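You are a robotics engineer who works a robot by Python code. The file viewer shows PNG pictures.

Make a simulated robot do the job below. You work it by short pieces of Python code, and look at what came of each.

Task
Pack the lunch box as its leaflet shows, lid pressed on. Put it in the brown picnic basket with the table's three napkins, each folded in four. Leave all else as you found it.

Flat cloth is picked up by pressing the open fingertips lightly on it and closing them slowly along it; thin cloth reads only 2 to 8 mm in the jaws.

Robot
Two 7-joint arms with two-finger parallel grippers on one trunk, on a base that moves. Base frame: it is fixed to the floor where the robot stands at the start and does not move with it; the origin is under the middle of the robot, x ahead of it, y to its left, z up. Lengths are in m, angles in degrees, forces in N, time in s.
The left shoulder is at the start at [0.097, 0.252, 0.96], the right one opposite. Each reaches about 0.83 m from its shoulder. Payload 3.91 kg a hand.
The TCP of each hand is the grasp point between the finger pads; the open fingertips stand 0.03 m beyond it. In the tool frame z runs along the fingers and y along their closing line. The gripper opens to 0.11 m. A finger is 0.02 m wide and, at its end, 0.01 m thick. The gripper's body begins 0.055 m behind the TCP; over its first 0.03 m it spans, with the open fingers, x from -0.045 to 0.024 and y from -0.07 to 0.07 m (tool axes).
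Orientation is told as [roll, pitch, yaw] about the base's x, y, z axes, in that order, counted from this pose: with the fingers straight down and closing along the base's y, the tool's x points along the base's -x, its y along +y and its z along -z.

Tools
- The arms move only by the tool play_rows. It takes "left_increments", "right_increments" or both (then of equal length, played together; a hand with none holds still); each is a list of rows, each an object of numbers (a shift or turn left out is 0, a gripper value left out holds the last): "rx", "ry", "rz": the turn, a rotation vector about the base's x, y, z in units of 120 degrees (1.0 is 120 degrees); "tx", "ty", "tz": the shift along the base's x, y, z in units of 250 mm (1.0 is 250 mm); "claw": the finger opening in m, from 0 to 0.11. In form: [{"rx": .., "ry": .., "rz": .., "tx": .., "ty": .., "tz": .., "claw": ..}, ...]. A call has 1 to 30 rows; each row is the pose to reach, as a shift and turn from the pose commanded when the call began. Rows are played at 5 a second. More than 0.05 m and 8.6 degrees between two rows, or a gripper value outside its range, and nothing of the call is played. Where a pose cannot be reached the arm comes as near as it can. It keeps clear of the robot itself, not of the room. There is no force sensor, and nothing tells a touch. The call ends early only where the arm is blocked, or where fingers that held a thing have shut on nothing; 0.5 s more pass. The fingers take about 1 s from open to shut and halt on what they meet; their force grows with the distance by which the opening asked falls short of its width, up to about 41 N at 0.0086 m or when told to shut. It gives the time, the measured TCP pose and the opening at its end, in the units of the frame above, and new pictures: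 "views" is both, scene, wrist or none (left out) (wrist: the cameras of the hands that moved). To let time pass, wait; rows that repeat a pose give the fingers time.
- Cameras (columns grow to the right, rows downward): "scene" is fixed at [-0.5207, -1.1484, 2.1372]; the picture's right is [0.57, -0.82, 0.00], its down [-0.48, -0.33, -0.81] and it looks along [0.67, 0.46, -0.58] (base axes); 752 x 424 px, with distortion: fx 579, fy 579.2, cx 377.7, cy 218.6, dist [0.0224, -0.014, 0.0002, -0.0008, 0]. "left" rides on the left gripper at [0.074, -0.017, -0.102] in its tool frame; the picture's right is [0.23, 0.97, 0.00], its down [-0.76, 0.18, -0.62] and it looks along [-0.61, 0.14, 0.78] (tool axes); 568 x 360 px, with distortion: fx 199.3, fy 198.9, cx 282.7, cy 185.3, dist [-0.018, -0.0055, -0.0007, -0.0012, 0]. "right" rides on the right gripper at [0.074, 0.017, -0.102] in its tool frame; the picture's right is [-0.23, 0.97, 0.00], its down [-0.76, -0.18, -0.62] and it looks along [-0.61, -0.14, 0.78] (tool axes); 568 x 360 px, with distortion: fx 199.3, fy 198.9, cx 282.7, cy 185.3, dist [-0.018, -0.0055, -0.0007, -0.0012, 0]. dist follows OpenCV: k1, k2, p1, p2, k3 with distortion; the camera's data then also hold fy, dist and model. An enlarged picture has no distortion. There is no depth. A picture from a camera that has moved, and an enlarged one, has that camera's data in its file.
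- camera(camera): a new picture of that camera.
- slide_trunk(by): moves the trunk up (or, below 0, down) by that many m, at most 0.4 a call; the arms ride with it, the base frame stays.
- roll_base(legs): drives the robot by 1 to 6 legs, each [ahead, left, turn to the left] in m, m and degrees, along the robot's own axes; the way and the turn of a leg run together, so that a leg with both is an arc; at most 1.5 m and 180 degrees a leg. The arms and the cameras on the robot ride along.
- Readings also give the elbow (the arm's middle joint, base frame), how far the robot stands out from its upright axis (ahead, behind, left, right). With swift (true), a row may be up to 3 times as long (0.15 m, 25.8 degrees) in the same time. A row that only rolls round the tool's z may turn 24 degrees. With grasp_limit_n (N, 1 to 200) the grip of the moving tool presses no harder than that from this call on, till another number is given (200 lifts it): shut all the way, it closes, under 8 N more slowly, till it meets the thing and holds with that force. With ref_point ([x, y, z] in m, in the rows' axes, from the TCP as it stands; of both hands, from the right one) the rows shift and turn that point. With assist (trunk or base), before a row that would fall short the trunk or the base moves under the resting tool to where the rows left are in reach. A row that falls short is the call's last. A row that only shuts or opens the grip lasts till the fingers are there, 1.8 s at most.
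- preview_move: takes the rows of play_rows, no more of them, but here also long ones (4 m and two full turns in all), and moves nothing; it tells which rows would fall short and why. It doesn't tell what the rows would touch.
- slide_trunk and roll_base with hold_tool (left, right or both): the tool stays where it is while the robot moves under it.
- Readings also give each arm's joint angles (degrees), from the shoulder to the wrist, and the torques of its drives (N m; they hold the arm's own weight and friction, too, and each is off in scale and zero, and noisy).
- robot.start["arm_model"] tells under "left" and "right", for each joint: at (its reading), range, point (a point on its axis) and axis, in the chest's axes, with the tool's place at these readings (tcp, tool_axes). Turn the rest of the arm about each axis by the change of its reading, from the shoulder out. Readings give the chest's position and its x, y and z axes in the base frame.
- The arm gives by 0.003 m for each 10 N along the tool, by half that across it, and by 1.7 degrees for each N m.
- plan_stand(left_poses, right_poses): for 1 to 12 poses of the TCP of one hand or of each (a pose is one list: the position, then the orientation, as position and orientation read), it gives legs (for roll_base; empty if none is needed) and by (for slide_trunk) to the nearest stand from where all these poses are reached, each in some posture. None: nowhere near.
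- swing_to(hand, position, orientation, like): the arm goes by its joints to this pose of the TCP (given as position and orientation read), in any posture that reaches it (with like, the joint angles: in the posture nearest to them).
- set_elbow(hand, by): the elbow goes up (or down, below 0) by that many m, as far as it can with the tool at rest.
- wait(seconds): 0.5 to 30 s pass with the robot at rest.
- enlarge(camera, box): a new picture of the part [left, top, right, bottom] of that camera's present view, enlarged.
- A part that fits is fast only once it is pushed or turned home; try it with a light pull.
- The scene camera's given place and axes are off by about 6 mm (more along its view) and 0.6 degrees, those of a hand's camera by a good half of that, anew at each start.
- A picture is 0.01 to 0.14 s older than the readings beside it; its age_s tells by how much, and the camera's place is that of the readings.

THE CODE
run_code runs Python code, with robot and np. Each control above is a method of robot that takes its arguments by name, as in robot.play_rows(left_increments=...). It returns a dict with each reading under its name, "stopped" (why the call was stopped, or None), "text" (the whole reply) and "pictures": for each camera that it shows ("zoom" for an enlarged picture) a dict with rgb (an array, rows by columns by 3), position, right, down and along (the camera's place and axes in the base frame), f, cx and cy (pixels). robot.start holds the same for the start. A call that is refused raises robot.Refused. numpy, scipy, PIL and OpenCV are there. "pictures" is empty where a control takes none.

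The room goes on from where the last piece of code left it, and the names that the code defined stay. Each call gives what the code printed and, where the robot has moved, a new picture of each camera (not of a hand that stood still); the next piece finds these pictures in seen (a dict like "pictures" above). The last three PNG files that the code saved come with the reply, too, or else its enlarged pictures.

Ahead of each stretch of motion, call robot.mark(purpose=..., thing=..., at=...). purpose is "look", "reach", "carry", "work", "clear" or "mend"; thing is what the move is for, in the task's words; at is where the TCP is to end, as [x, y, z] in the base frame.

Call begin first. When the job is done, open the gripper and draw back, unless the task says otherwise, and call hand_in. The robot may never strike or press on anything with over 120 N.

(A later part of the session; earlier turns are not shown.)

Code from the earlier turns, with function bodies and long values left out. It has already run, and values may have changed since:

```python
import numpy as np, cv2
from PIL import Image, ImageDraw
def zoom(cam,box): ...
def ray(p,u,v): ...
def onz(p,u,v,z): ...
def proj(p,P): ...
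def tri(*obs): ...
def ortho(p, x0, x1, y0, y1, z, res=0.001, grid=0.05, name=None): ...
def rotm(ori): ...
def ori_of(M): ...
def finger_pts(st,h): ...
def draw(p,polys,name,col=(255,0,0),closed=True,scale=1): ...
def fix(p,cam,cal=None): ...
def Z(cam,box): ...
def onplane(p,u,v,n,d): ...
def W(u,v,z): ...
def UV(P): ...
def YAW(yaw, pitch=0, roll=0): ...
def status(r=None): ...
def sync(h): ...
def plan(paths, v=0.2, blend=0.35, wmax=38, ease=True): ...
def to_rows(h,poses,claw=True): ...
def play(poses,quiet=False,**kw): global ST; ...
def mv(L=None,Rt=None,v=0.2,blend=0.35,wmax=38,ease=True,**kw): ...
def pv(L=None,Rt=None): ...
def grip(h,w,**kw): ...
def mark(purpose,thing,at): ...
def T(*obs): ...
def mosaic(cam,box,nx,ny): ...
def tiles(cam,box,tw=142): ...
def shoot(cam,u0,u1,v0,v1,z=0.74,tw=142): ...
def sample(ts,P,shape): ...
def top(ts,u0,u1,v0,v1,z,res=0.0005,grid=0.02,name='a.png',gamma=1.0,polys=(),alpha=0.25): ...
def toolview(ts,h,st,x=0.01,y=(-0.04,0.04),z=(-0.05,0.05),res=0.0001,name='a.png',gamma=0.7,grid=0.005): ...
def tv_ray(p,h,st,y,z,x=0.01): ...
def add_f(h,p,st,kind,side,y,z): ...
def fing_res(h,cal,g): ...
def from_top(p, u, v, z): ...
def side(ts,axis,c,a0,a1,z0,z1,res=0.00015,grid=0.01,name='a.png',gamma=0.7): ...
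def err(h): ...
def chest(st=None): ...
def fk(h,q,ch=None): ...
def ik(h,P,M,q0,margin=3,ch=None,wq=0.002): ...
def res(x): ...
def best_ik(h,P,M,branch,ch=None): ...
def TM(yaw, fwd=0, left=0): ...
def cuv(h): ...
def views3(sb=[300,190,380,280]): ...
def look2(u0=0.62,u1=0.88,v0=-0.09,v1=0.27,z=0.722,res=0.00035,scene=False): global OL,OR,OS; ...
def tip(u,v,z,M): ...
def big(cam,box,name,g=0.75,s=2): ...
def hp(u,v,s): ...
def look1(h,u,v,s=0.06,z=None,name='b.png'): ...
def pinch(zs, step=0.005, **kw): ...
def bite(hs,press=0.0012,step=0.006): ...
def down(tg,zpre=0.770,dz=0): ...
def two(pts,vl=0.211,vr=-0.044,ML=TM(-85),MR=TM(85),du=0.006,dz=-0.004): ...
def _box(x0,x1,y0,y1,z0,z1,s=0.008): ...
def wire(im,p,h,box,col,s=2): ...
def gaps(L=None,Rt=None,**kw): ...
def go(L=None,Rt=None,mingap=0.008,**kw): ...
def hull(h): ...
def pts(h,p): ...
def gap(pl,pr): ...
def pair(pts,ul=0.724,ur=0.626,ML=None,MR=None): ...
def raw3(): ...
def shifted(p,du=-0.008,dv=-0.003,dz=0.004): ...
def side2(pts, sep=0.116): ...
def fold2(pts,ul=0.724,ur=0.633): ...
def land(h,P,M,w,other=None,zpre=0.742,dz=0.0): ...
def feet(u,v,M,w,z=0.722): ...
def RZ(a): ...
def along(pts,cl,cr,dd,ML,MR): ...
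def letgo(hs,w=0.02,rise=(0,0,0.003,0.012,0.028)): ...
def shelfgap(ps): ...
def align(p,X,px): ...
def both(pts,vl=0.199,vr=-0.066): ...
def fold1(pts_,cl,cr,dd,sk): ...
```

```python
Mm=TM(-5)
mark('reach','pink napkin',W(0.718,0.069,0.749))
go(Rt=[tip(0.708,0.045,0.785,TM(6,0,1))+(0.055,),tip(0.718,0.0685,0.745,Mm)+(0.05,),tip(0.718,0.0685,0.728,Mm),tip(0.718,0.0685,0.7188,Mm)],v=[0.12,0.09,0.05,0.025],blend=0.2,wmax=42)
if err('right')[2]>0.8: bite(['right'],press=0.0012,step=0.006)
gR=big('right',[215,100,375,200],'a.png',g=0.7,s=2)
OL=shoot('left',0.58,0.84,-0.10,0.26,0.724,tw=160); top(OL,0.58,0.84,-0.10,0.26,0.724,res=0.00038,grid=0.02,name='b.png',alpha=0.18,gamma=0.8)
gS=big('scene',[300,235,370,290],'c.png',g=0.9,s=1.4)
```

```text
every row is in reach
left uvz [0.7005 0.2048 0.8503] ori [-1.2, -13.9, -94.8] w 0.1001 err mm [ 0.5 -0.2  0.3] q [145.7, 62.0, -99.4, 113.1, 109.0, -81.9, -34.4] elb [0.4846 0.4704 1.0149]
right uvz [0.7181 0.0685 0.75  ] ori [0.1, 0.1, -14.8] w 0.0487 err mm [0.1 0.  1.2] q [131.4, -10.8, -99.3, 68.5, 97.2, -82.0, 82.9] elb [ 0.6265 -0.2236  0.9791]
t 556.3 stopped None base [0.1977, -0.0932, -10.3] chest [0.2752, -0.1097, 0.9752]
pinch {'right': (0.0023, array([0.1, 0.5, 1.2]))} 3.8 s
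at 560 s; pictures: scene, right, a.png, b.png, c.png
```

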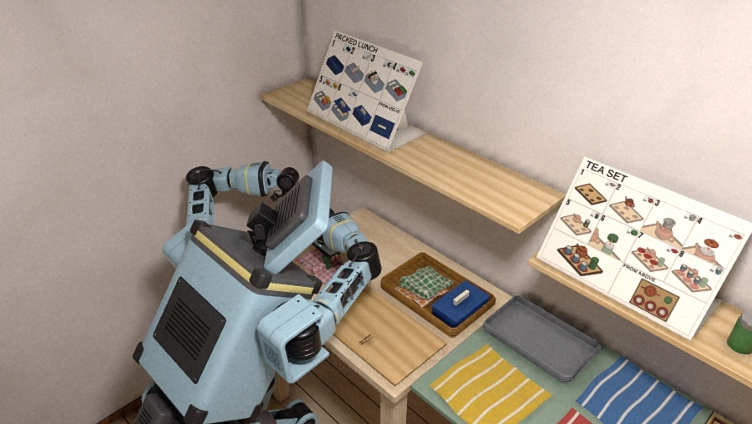

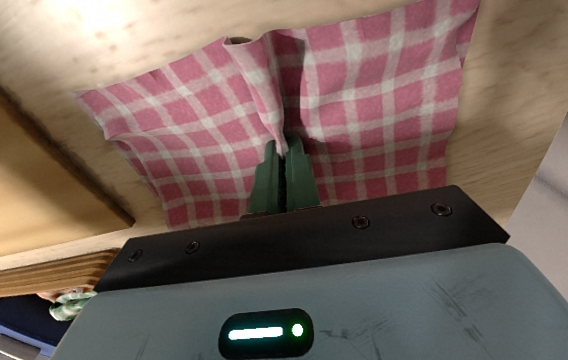

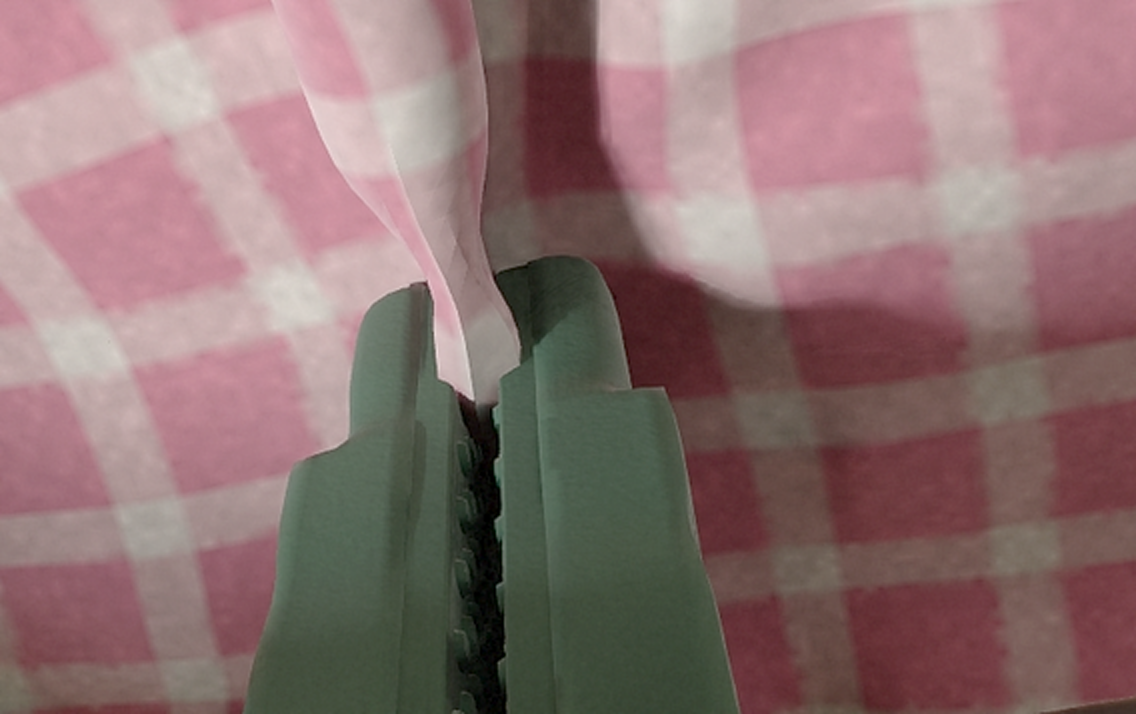

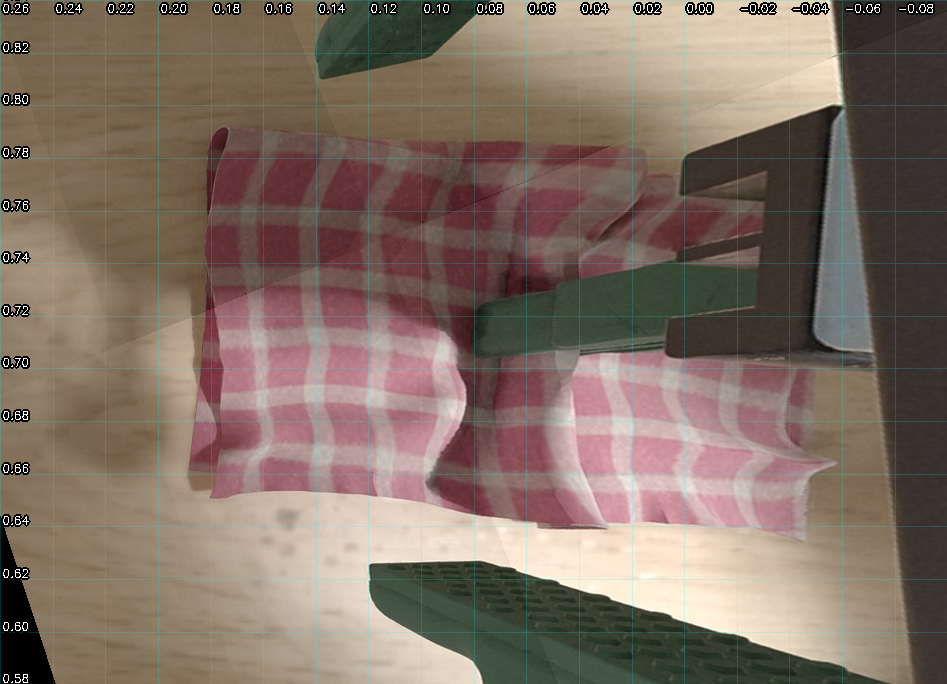

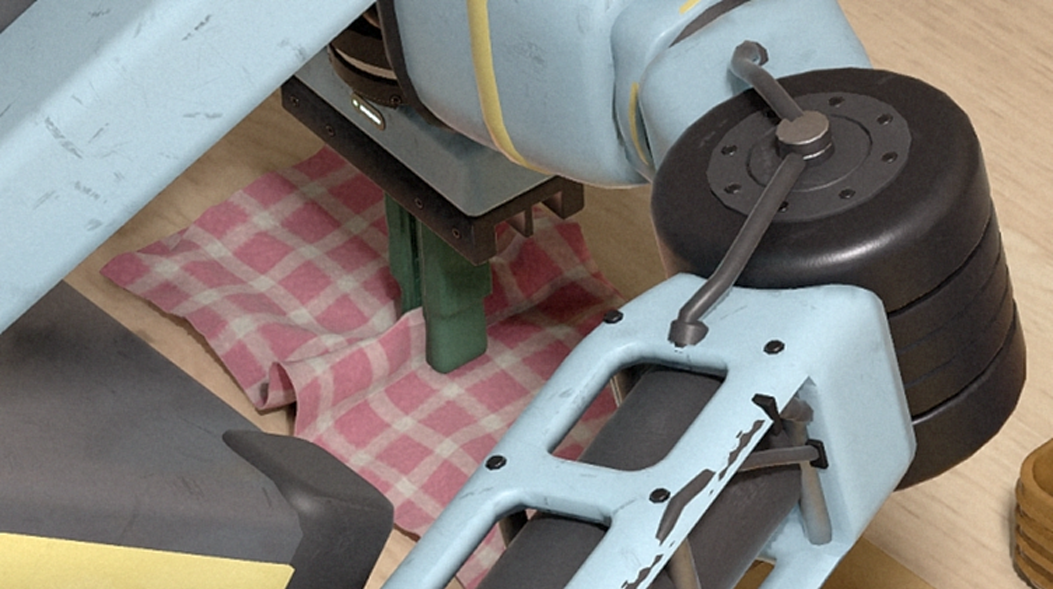

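```python
mark('work','pink napkin',W(0.735,0.035,0.91))
go(L=[(W(0.72,0.213,0.852),TM(-88,0,-27)),(W(0.735,0.218,0.853),TM(-90,0,-39)),(W(0.745,0.22,0.855),TM(-90,0,-48))],Rt=[tip(0.718,0.068,0.775,TM(-5,0,3)),tip(0.72,0.066,0.84,TM(-5,0,5)),tip(0.74,0.04,0.88,TM(-3,0,7))],v=0.075)
gR=big('right',[190,20,390,190],'a.png',g=0.7,s=2)
gL=big('left',[200,85,370,220],'b.png',g=0.55,s=2)
gS=big('scene',[303,217,383,277],'c.png',g=0.9,s=1.4)
```

```text
every row is in reach
left uvz [0.7458 0.2198 0.8552] ori [0.3, -48.1, -100.2] w 0.1001 err mm [ 0.8 -0.2  0.2] q [132.9, 67.7, -93.6, 97.0, 135.8, -68.9, -68.6] elb [0.4634 0.4869 0.9759]
right uvz [0.7402 0.036  0.9093] ori [6.9, 0.3, -12.9] w 0.0023 err mm [ 0.2 -0.4 -0.5] q [142.9, -2.7, -87.1, 69.5, 105.6, -90.6, 76.1] elb [ 0.6231 -0.2688  1.0518]
t 563.2 stopped None base [0.1977, -0.0932, -10.3] chest [0.2753, -0.1098, 0.976]
at 564 s; pictures: scene, right, left, a.png, b.png, c.png
```

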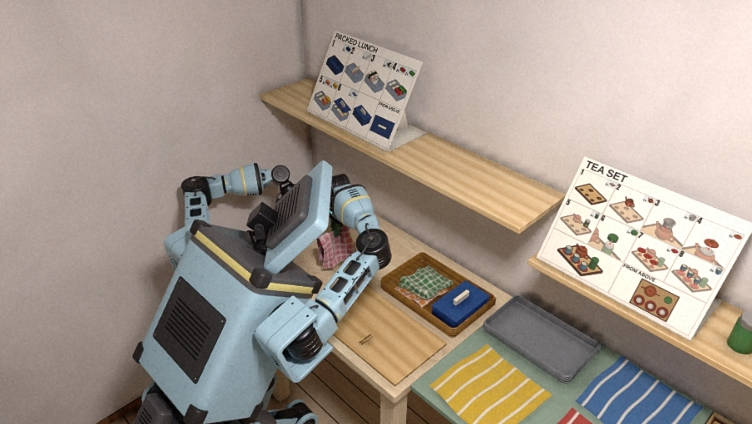

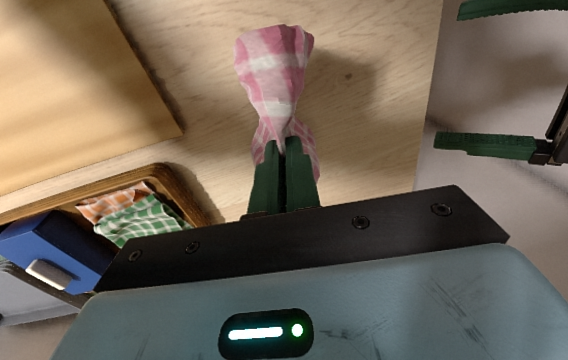

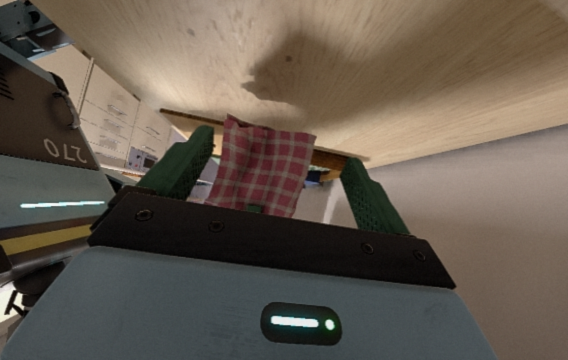

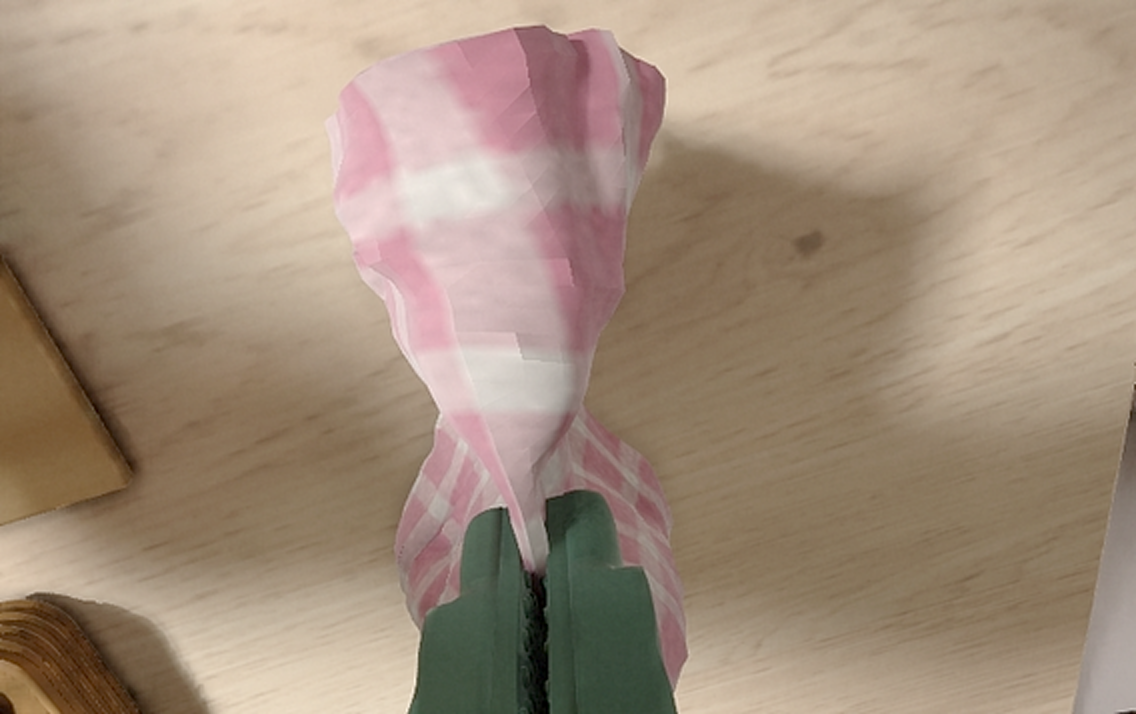

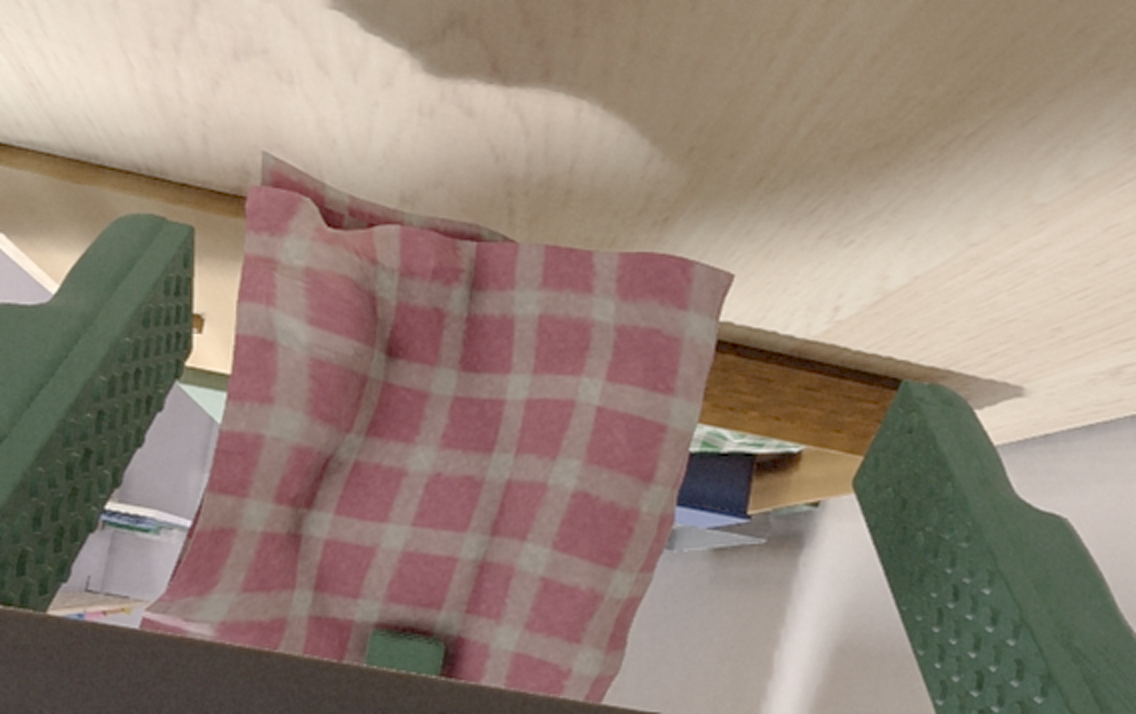

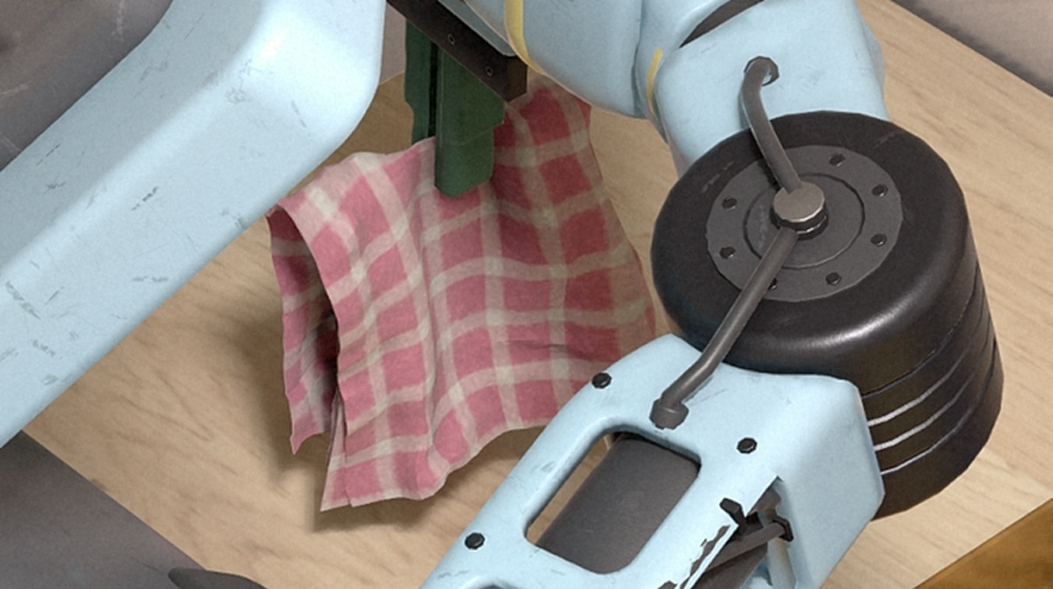

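```python
mark('carry','pink napkin',W(0.888,-0.305,0.795))
go(Rt=[tip(0.835,-0.02,0.872,TM(-1,1,8)),tip(0.885,-0.095,0.856,TM(0,1,12)),tip(0.888,-0.16,0.828,TM(0,1,26)),tip(0.888,-0.225,0.802,TM(0,0,38))],v=[0.13,0.11,0.09,0.08])
gR=big('right',[170,0,460,230],'a.png',g=0.7,s=2)
gS=big('scene',[375,235,485,335],'c.png',g=0.9,s=1.5)
gL=big('left',[245,130,365,206],'b.png',g=0.6,s=2)
```

```text
every row is in reach
left uvz [0.7456 0.2197 0.855 ] ori [0.3, -48.0, -100.2] w 0.1001 err mm [ 0.6 -0.3  0. ] q [132.8, 67.6, -93.7, 97.0, 135.8, -68.9, -68.6] elb [0.4634 0.4869 0.9759]
right uvz [ 0.8882 -0.2435  0.8253] ori [37.9, 0.3, -9.7] w 0.0026 err mm [ 0.2  0.  -0.3] q [122.6, 31.8, -76.9, 58.6, 115.3, -80.5, 24.4] elb [ 0.6007 -0.4648  0.9449]
t 569.1 stopped None base [0.1977, -0.0932, -10.3] chest [0.2752, -0.1099, 0.9763]
at 569 s; pictures: scene, right, a.png, c.png, b.png
```

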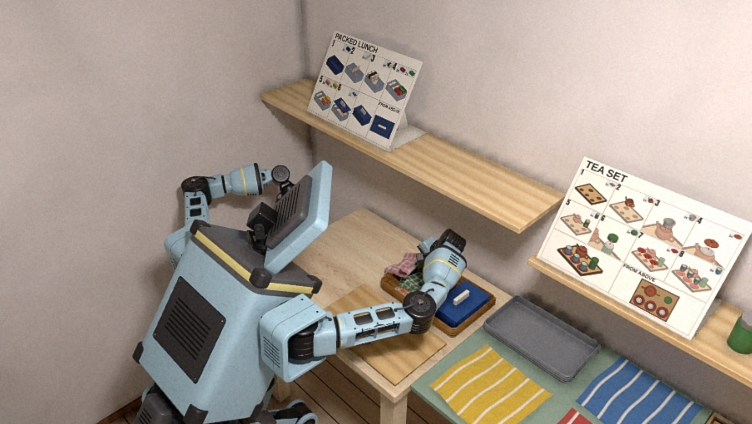

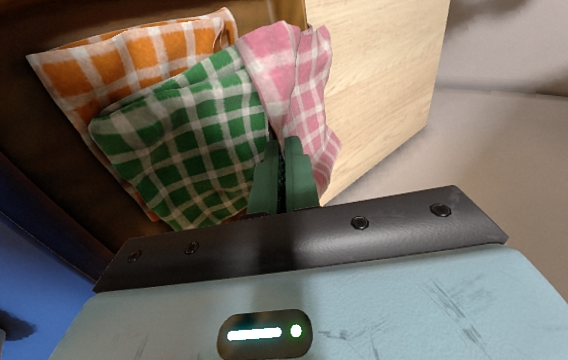

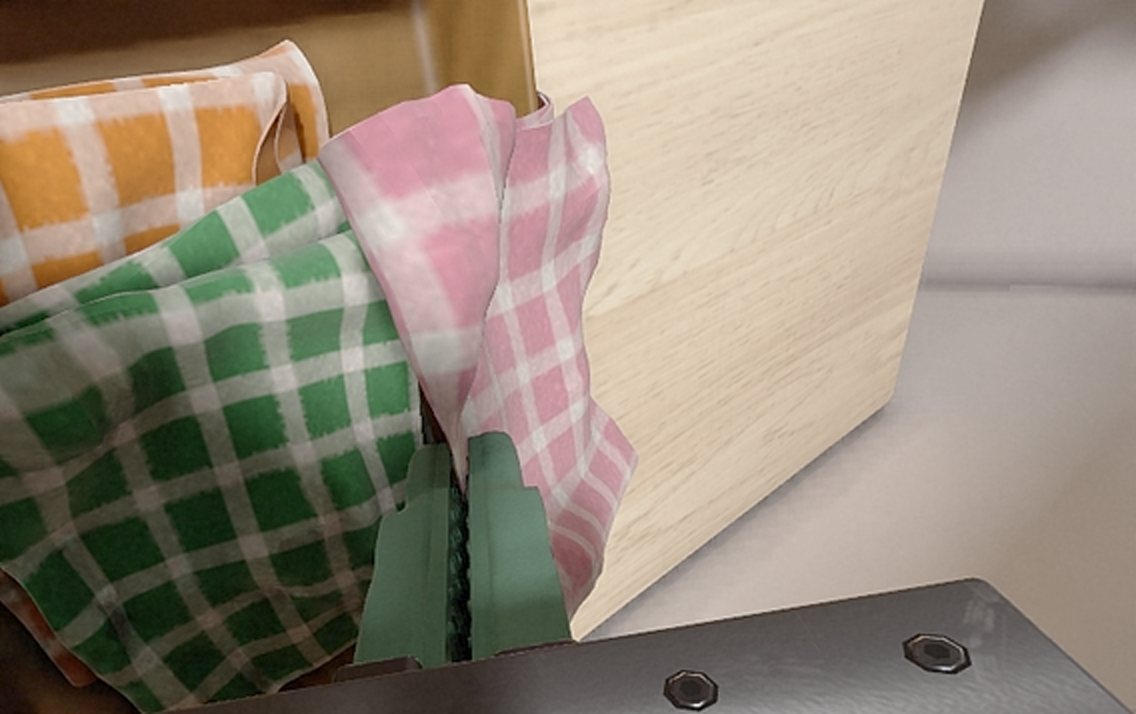

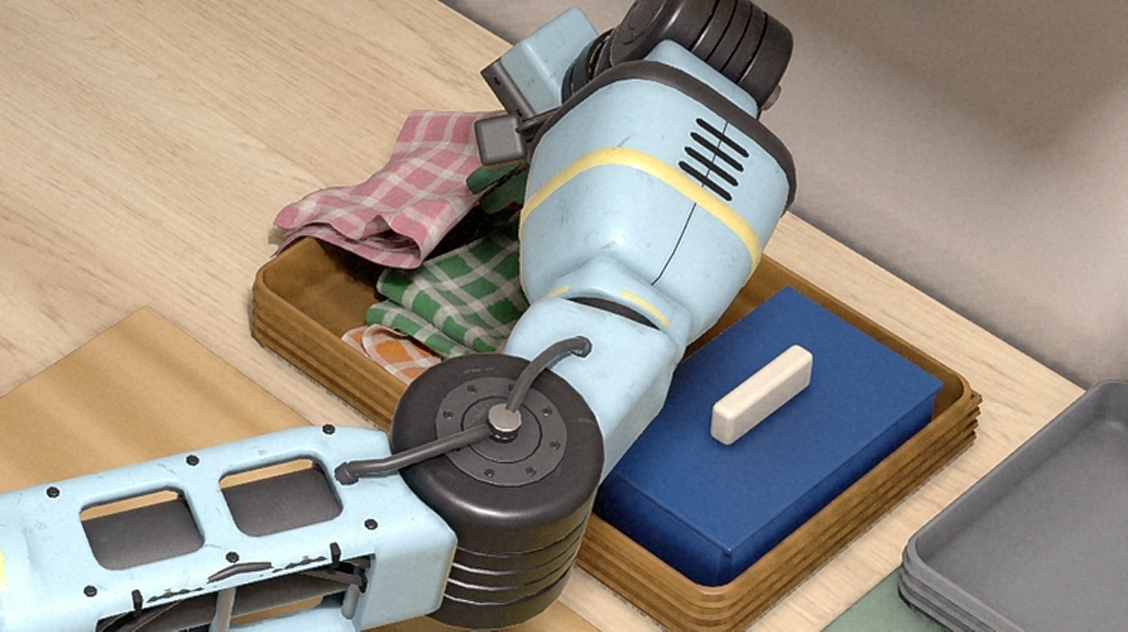

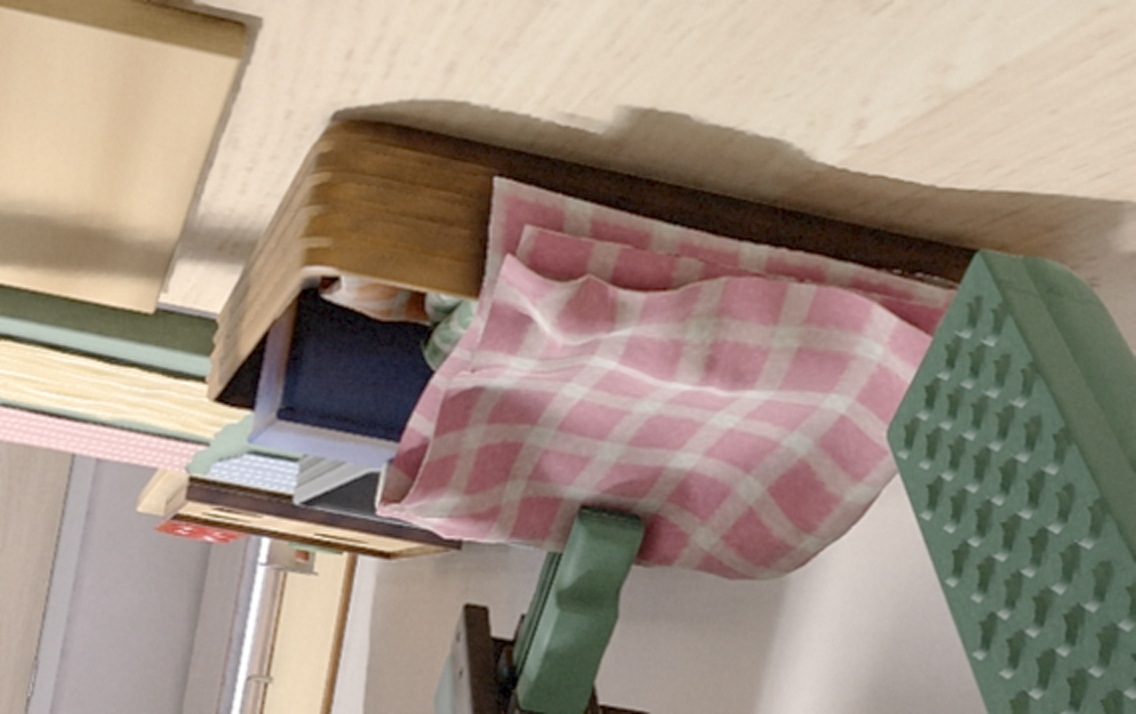

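```python
go(Rt=[tip(0.888,-0.268,0.785,TM(0,0,32)),tip(0.888,-0.293,0.769,TM(0,0,25))],v=0.06)
gR=big('right',[130,0,470,230],'a.png',g=0.7,s=2)
gS=big('scene',[375,235,485,335],'c.png',g=0.9,s=1.5)
gL=big('left',[245,130,365,206],'b.png',g=0.6,s=2)
```

```text
every row is in reach
left uvz [0.7457 0.2198 0.8551] ori [0.3, -48.0, -100.2] w 0.1001 err mm [ 0.7 -0.2  0.1] q [132.9, 67.6, -93.7, 97.0, 135.8, -68.9, -68.6] elb [0.4634 0.4869 0.9759]
right uvz [ 0.8883 -0.3064  0.7954] ori [24.9, 0.3, -9.6] w 0.0023 err mm [ 0.3 -0.7 -0.8] q [123.8, 34.0, -80.8, 57.4, 106.6, -85.0, 22.0] elb [ 0.5947 -0.4759  0.9489]
t 571.4 stopped None base [0.1977, -0.0932, -10.3] chest [0.2753, -0.1098, 0.9763]
at 571 s; pictures: scene, right, a.png, c.png, b.png
```

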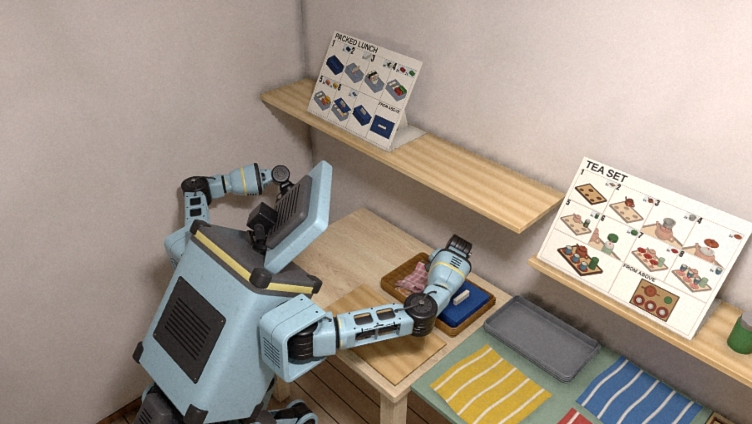

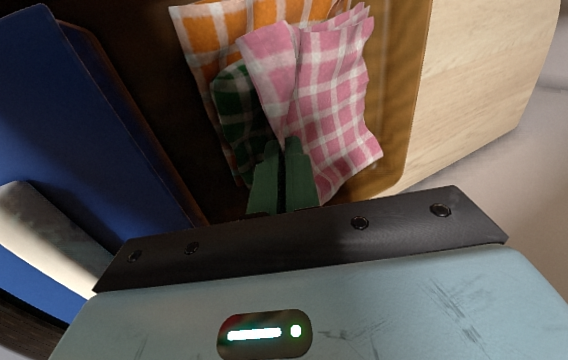

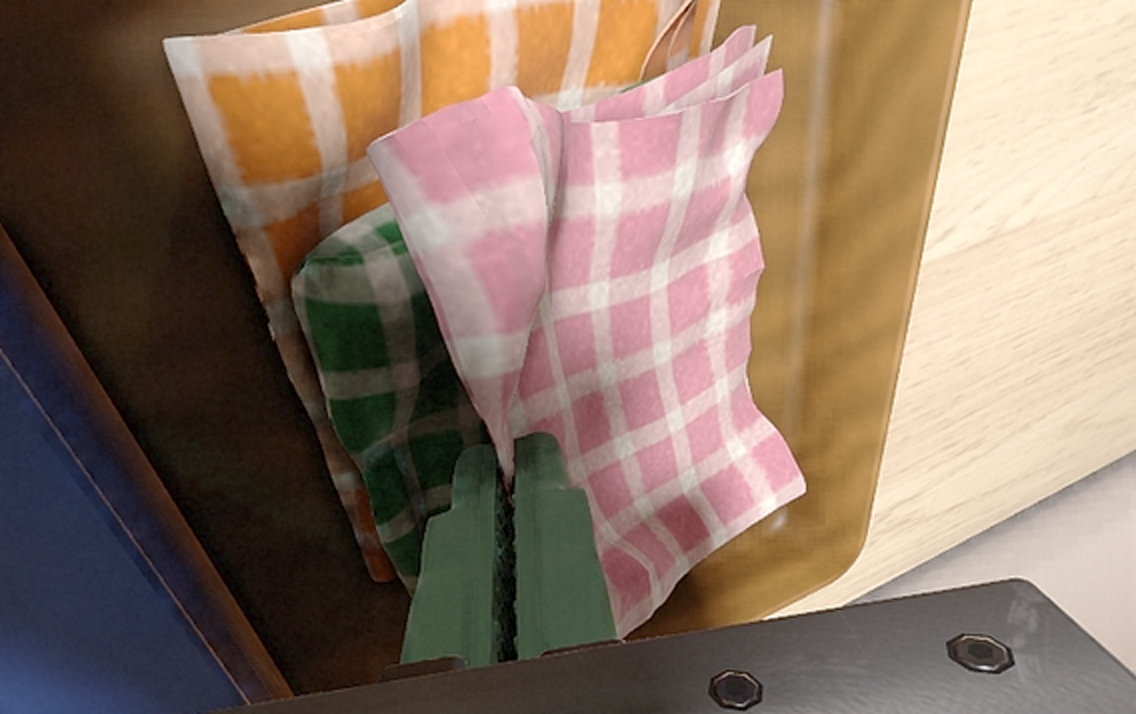

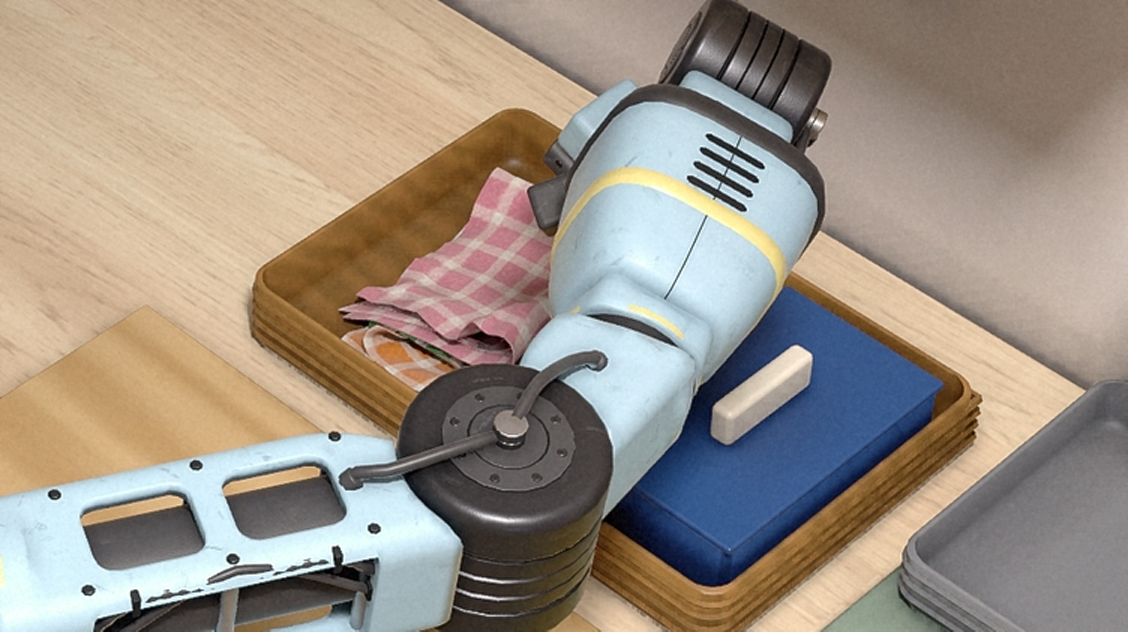

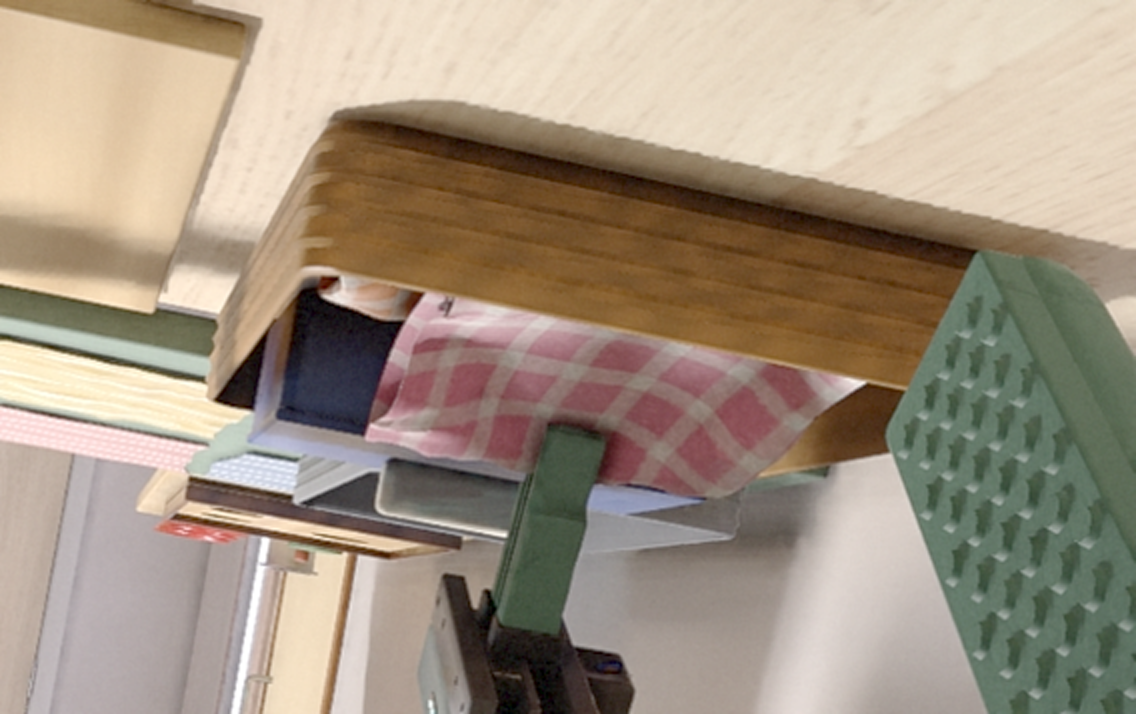

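```python
M=TM(0,0,20)
play({'right':[tip(0.888,-0.297,0.765,TM(0,0,22.5))+(0.0,),tip(0.888,-0.301,0.761,M)+(0.0,)]},quiet=True)
mark('clear','pink napkin',W(0.875,-0.28,0.865))
play({'right':[tip(0.888,-0.3015,0.7615,M)+(0.016,),tip(0.888,-0.3025,0.763,M)+(0.03,),tip(0.888,-0.304,0.766,M)+(0.03,),tip(0.888,-0.307,0.772,M)+(0.03,),tip(0.888,-0.311,0.784,M)+(0.03,),tip(0.886,-0.308,0.804,TM(0,0,18))+(0.04,),tip(0.882,-0.294,0.823,TM(0,0,15))+(0.07,),tip(0.876,-0.272,0.836,TM(0,0,11))+(0.10,)]})
ts=shoot('right',0.76,1.0,-0.38,-0.13,0.748,tw=142)
top(ts,0.76,1.0,-0.38,-0.13,0.748,res=0.00033,grid=0.02,name='a.png',alpha=0.15,gamma=0.8)
gS=big('scene',[375,235,500,335],'c.png',g=0.9,s=1.5)
gL=big('left',[245,130,365,206],'b.png',g=0.6,s=2)
```

```text
left uvz [0.7457 0.2197 0.855 ] ori [0.3, -48.0, -100.2] w 0.1001 err mm [ 0.7 -0.3  0. ] q [133.0, 67.7, -93.6, 97.0, 135.8, -69.0, -68.5] elb [0.4634 0.4869 0.9749]
right uvz [ 0.8764 -0.2778  0.8651] ori [10.9, 0.2, -9.7] w 0.0998 err mm [ 0.4 -0.1 -0.3] q [134.5, 29.4, -85.8, 62.1, 101.0, -93.6, 33.4] elb [ 0.6056 -0.4515  1.0009]
t 574.6 stopped None base [0.1977, -0.0932, -10.3] chest [0.2754, -0.1096, 0.9756]
at 575 s; pictures: scene, right, a.png, c.png, b.png
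```

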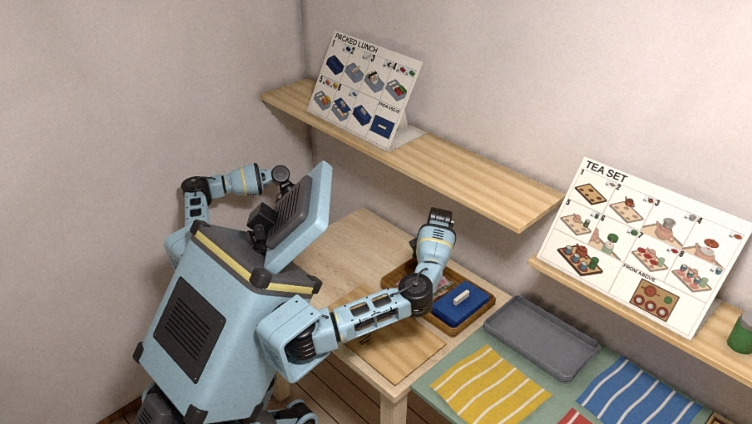

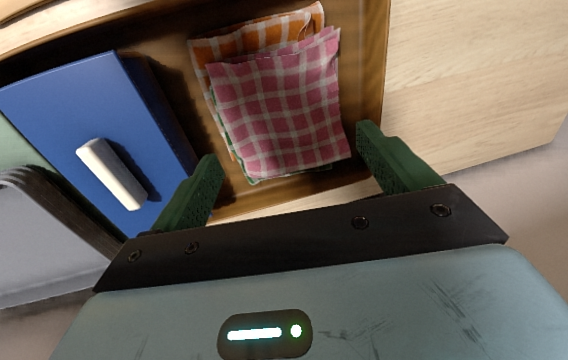

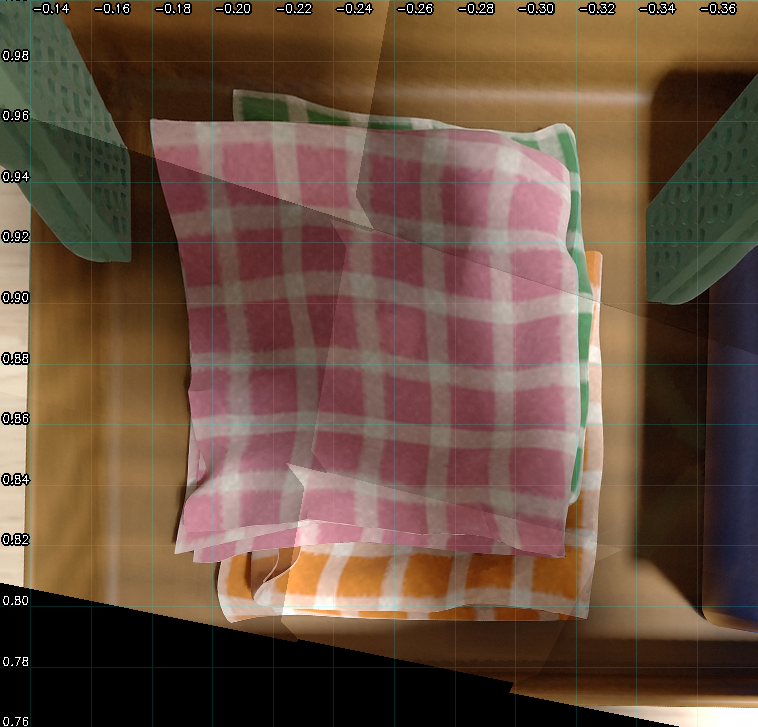

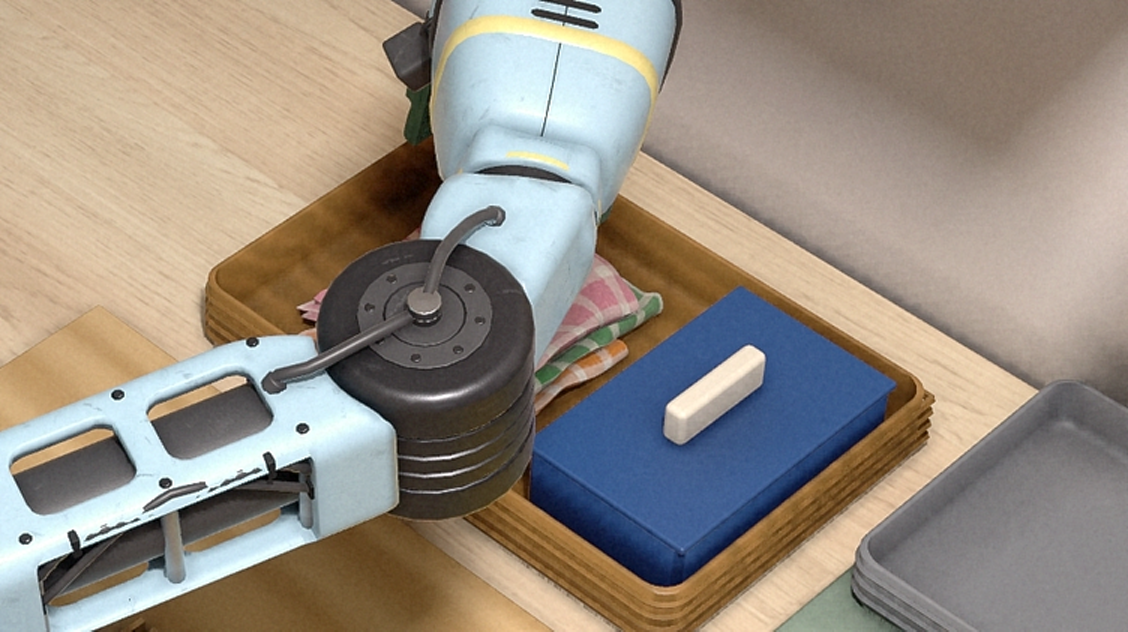

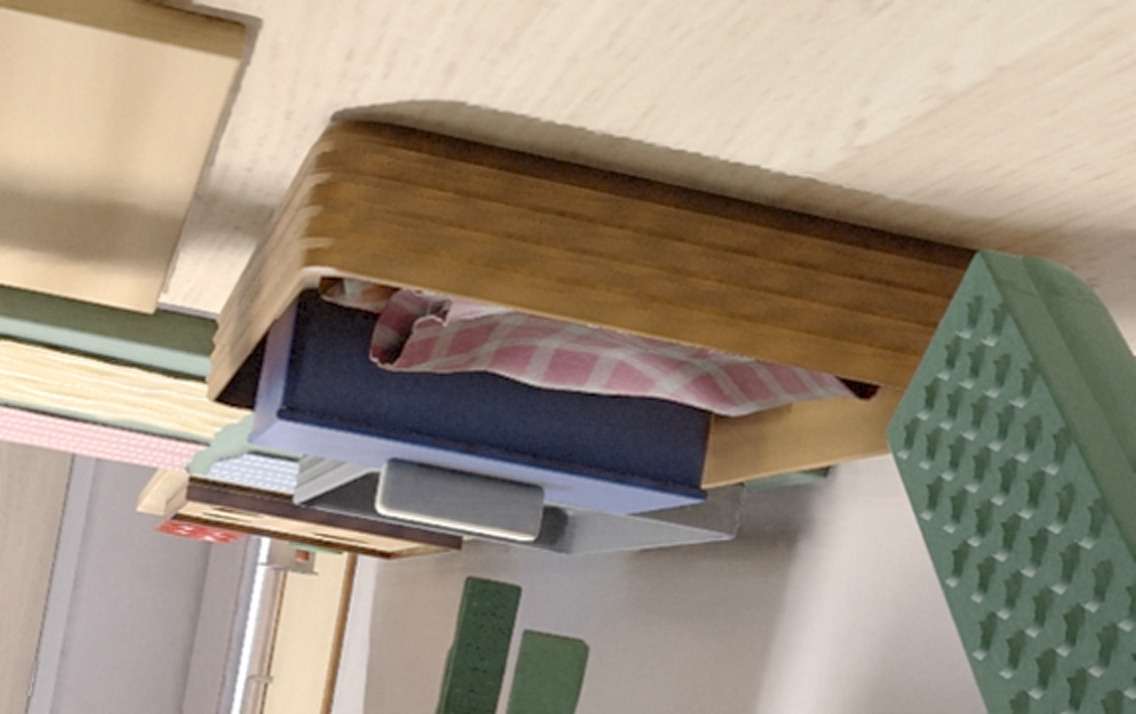

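```python
mark('clear','picnic basket',W(0.68,-0.13,0.91))
go(Rt=[(W(0.79,-0.21,0.885),TM(-3,8,6),0.10),(W(0.68,-0.13,0.91),TM(-8,18,0),0.10)],v=0.16)
gS=big('scene',[375,240,500,340],'c.png',g=0.9,s=1.5)
gR=big('right',[60,110,330,260],'a.png',g=0.8,s=2)
gA=big('scene',[290,190,752,424],'b.png',g=0.9,s=1.6)
```

```text
every row is in reach
left uvz [0.7457 0.2198 0.8549] ori [0.3, -48.0, -100.2] w 0.1001 err mm [ 0.7 -0.2 -0.1] q [133.0, 67.7, -93.6, 97.0, 135.8, -69.0, -68.5] elb [0.4635 0.4869 0.9759]
right uvz [ 0.68 -0.13  0.91] ori [2.2, -17.6, -18.2] w 0.0998 err mm [0. 0. 0.] q [147.5, 26.5, -87.7, 116.5, 93.1, -92.2, 97.6] elb [ 0.5959 -0.4362  1.0699]
t 576.9 stopped None base [0.1977, -0.0932, -10.3] chest [0.2754, -0.1095, 0.9759]
at 577 s; pictures: scene, right, c.png, a.png, b.png
```

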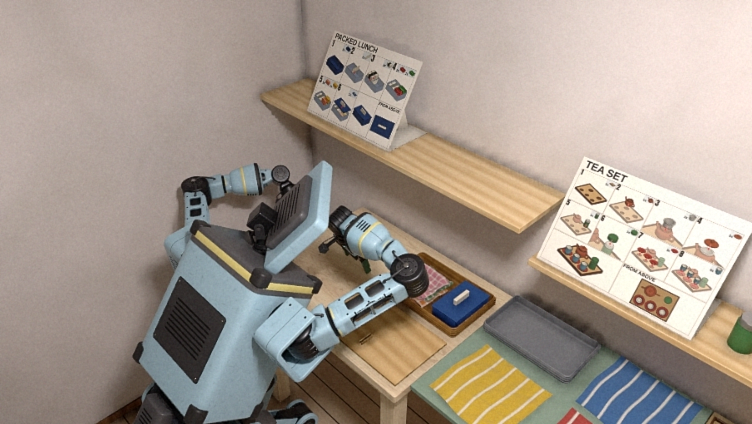

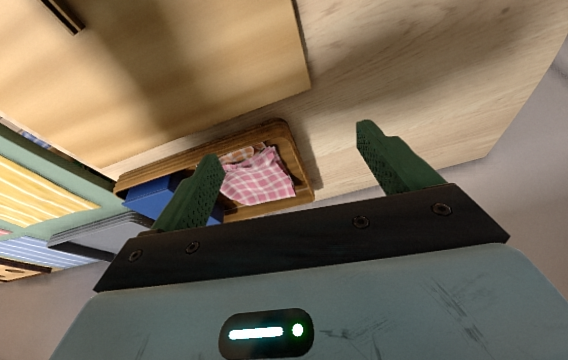

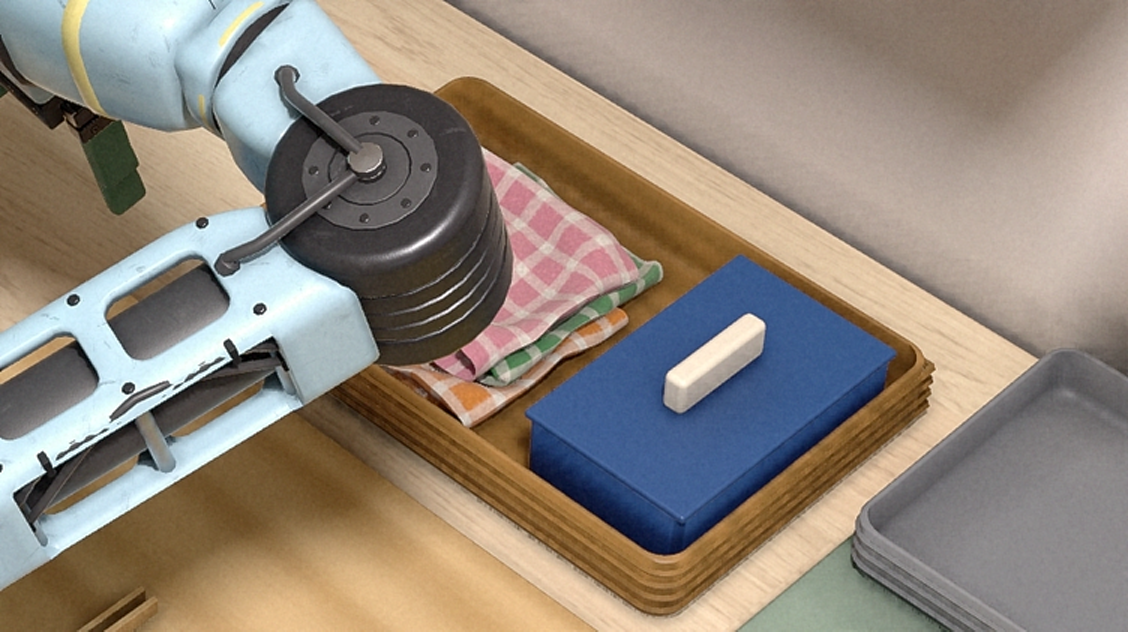

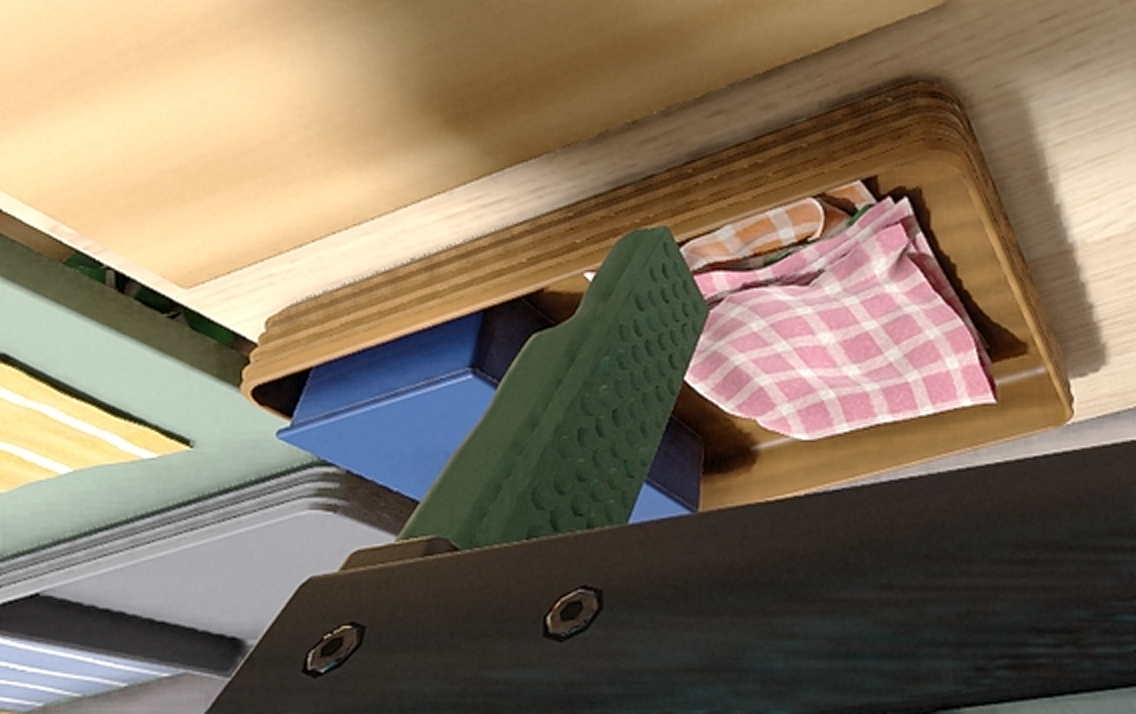

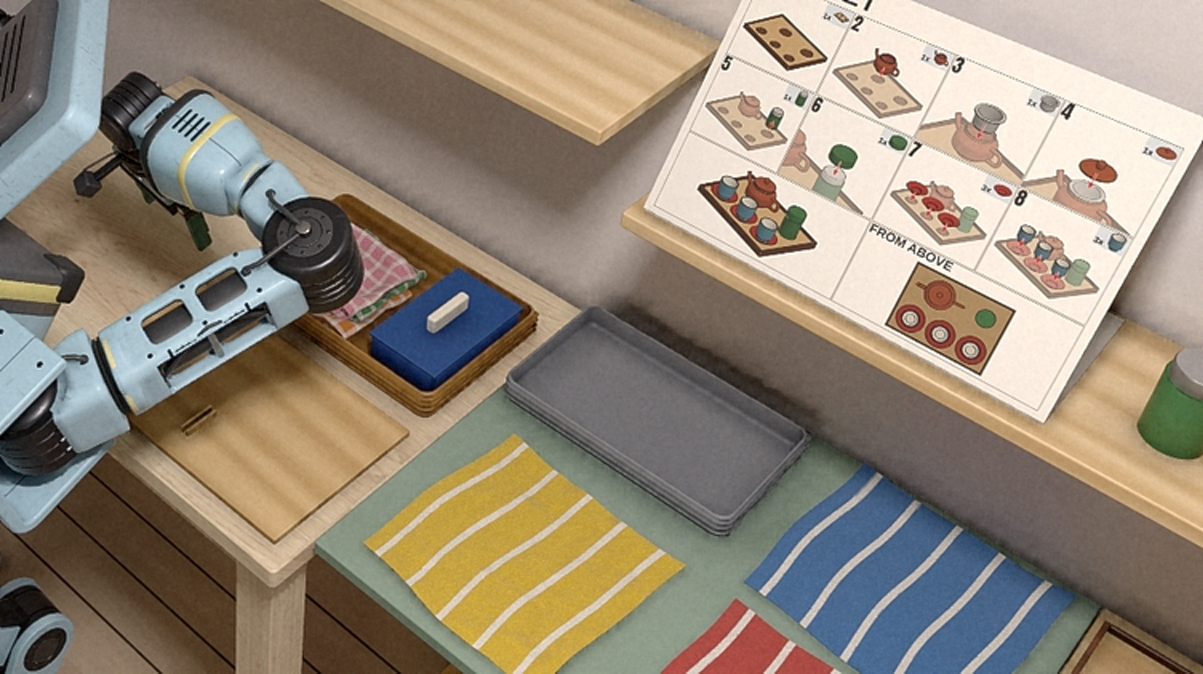

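```python
a=robot.start['pictures']['scene']['rgb']; b=robot.camera(camera='scene')['pictures']['scene']['rgb']
Image.fromarray(cv2.resize(np.vstack([a,b]),None,fx=1.5,fy=1.5,interpolation=cv2.INTER_CUBIC)).save('a.png')
d=np.abs(cv2.GaussianBlur(a,(3,3),0).astype(int)-cv2.GaussianBlur(b,(3,3),0)).max(2)
Image.fromarray(cv2.resize(np.clip(d*4,0,255).astype(np.uint8),None,fx=1.5,fy=1.5)).save('b.png')
```

```text
at 577 s; pictures: a.png, b.png
```

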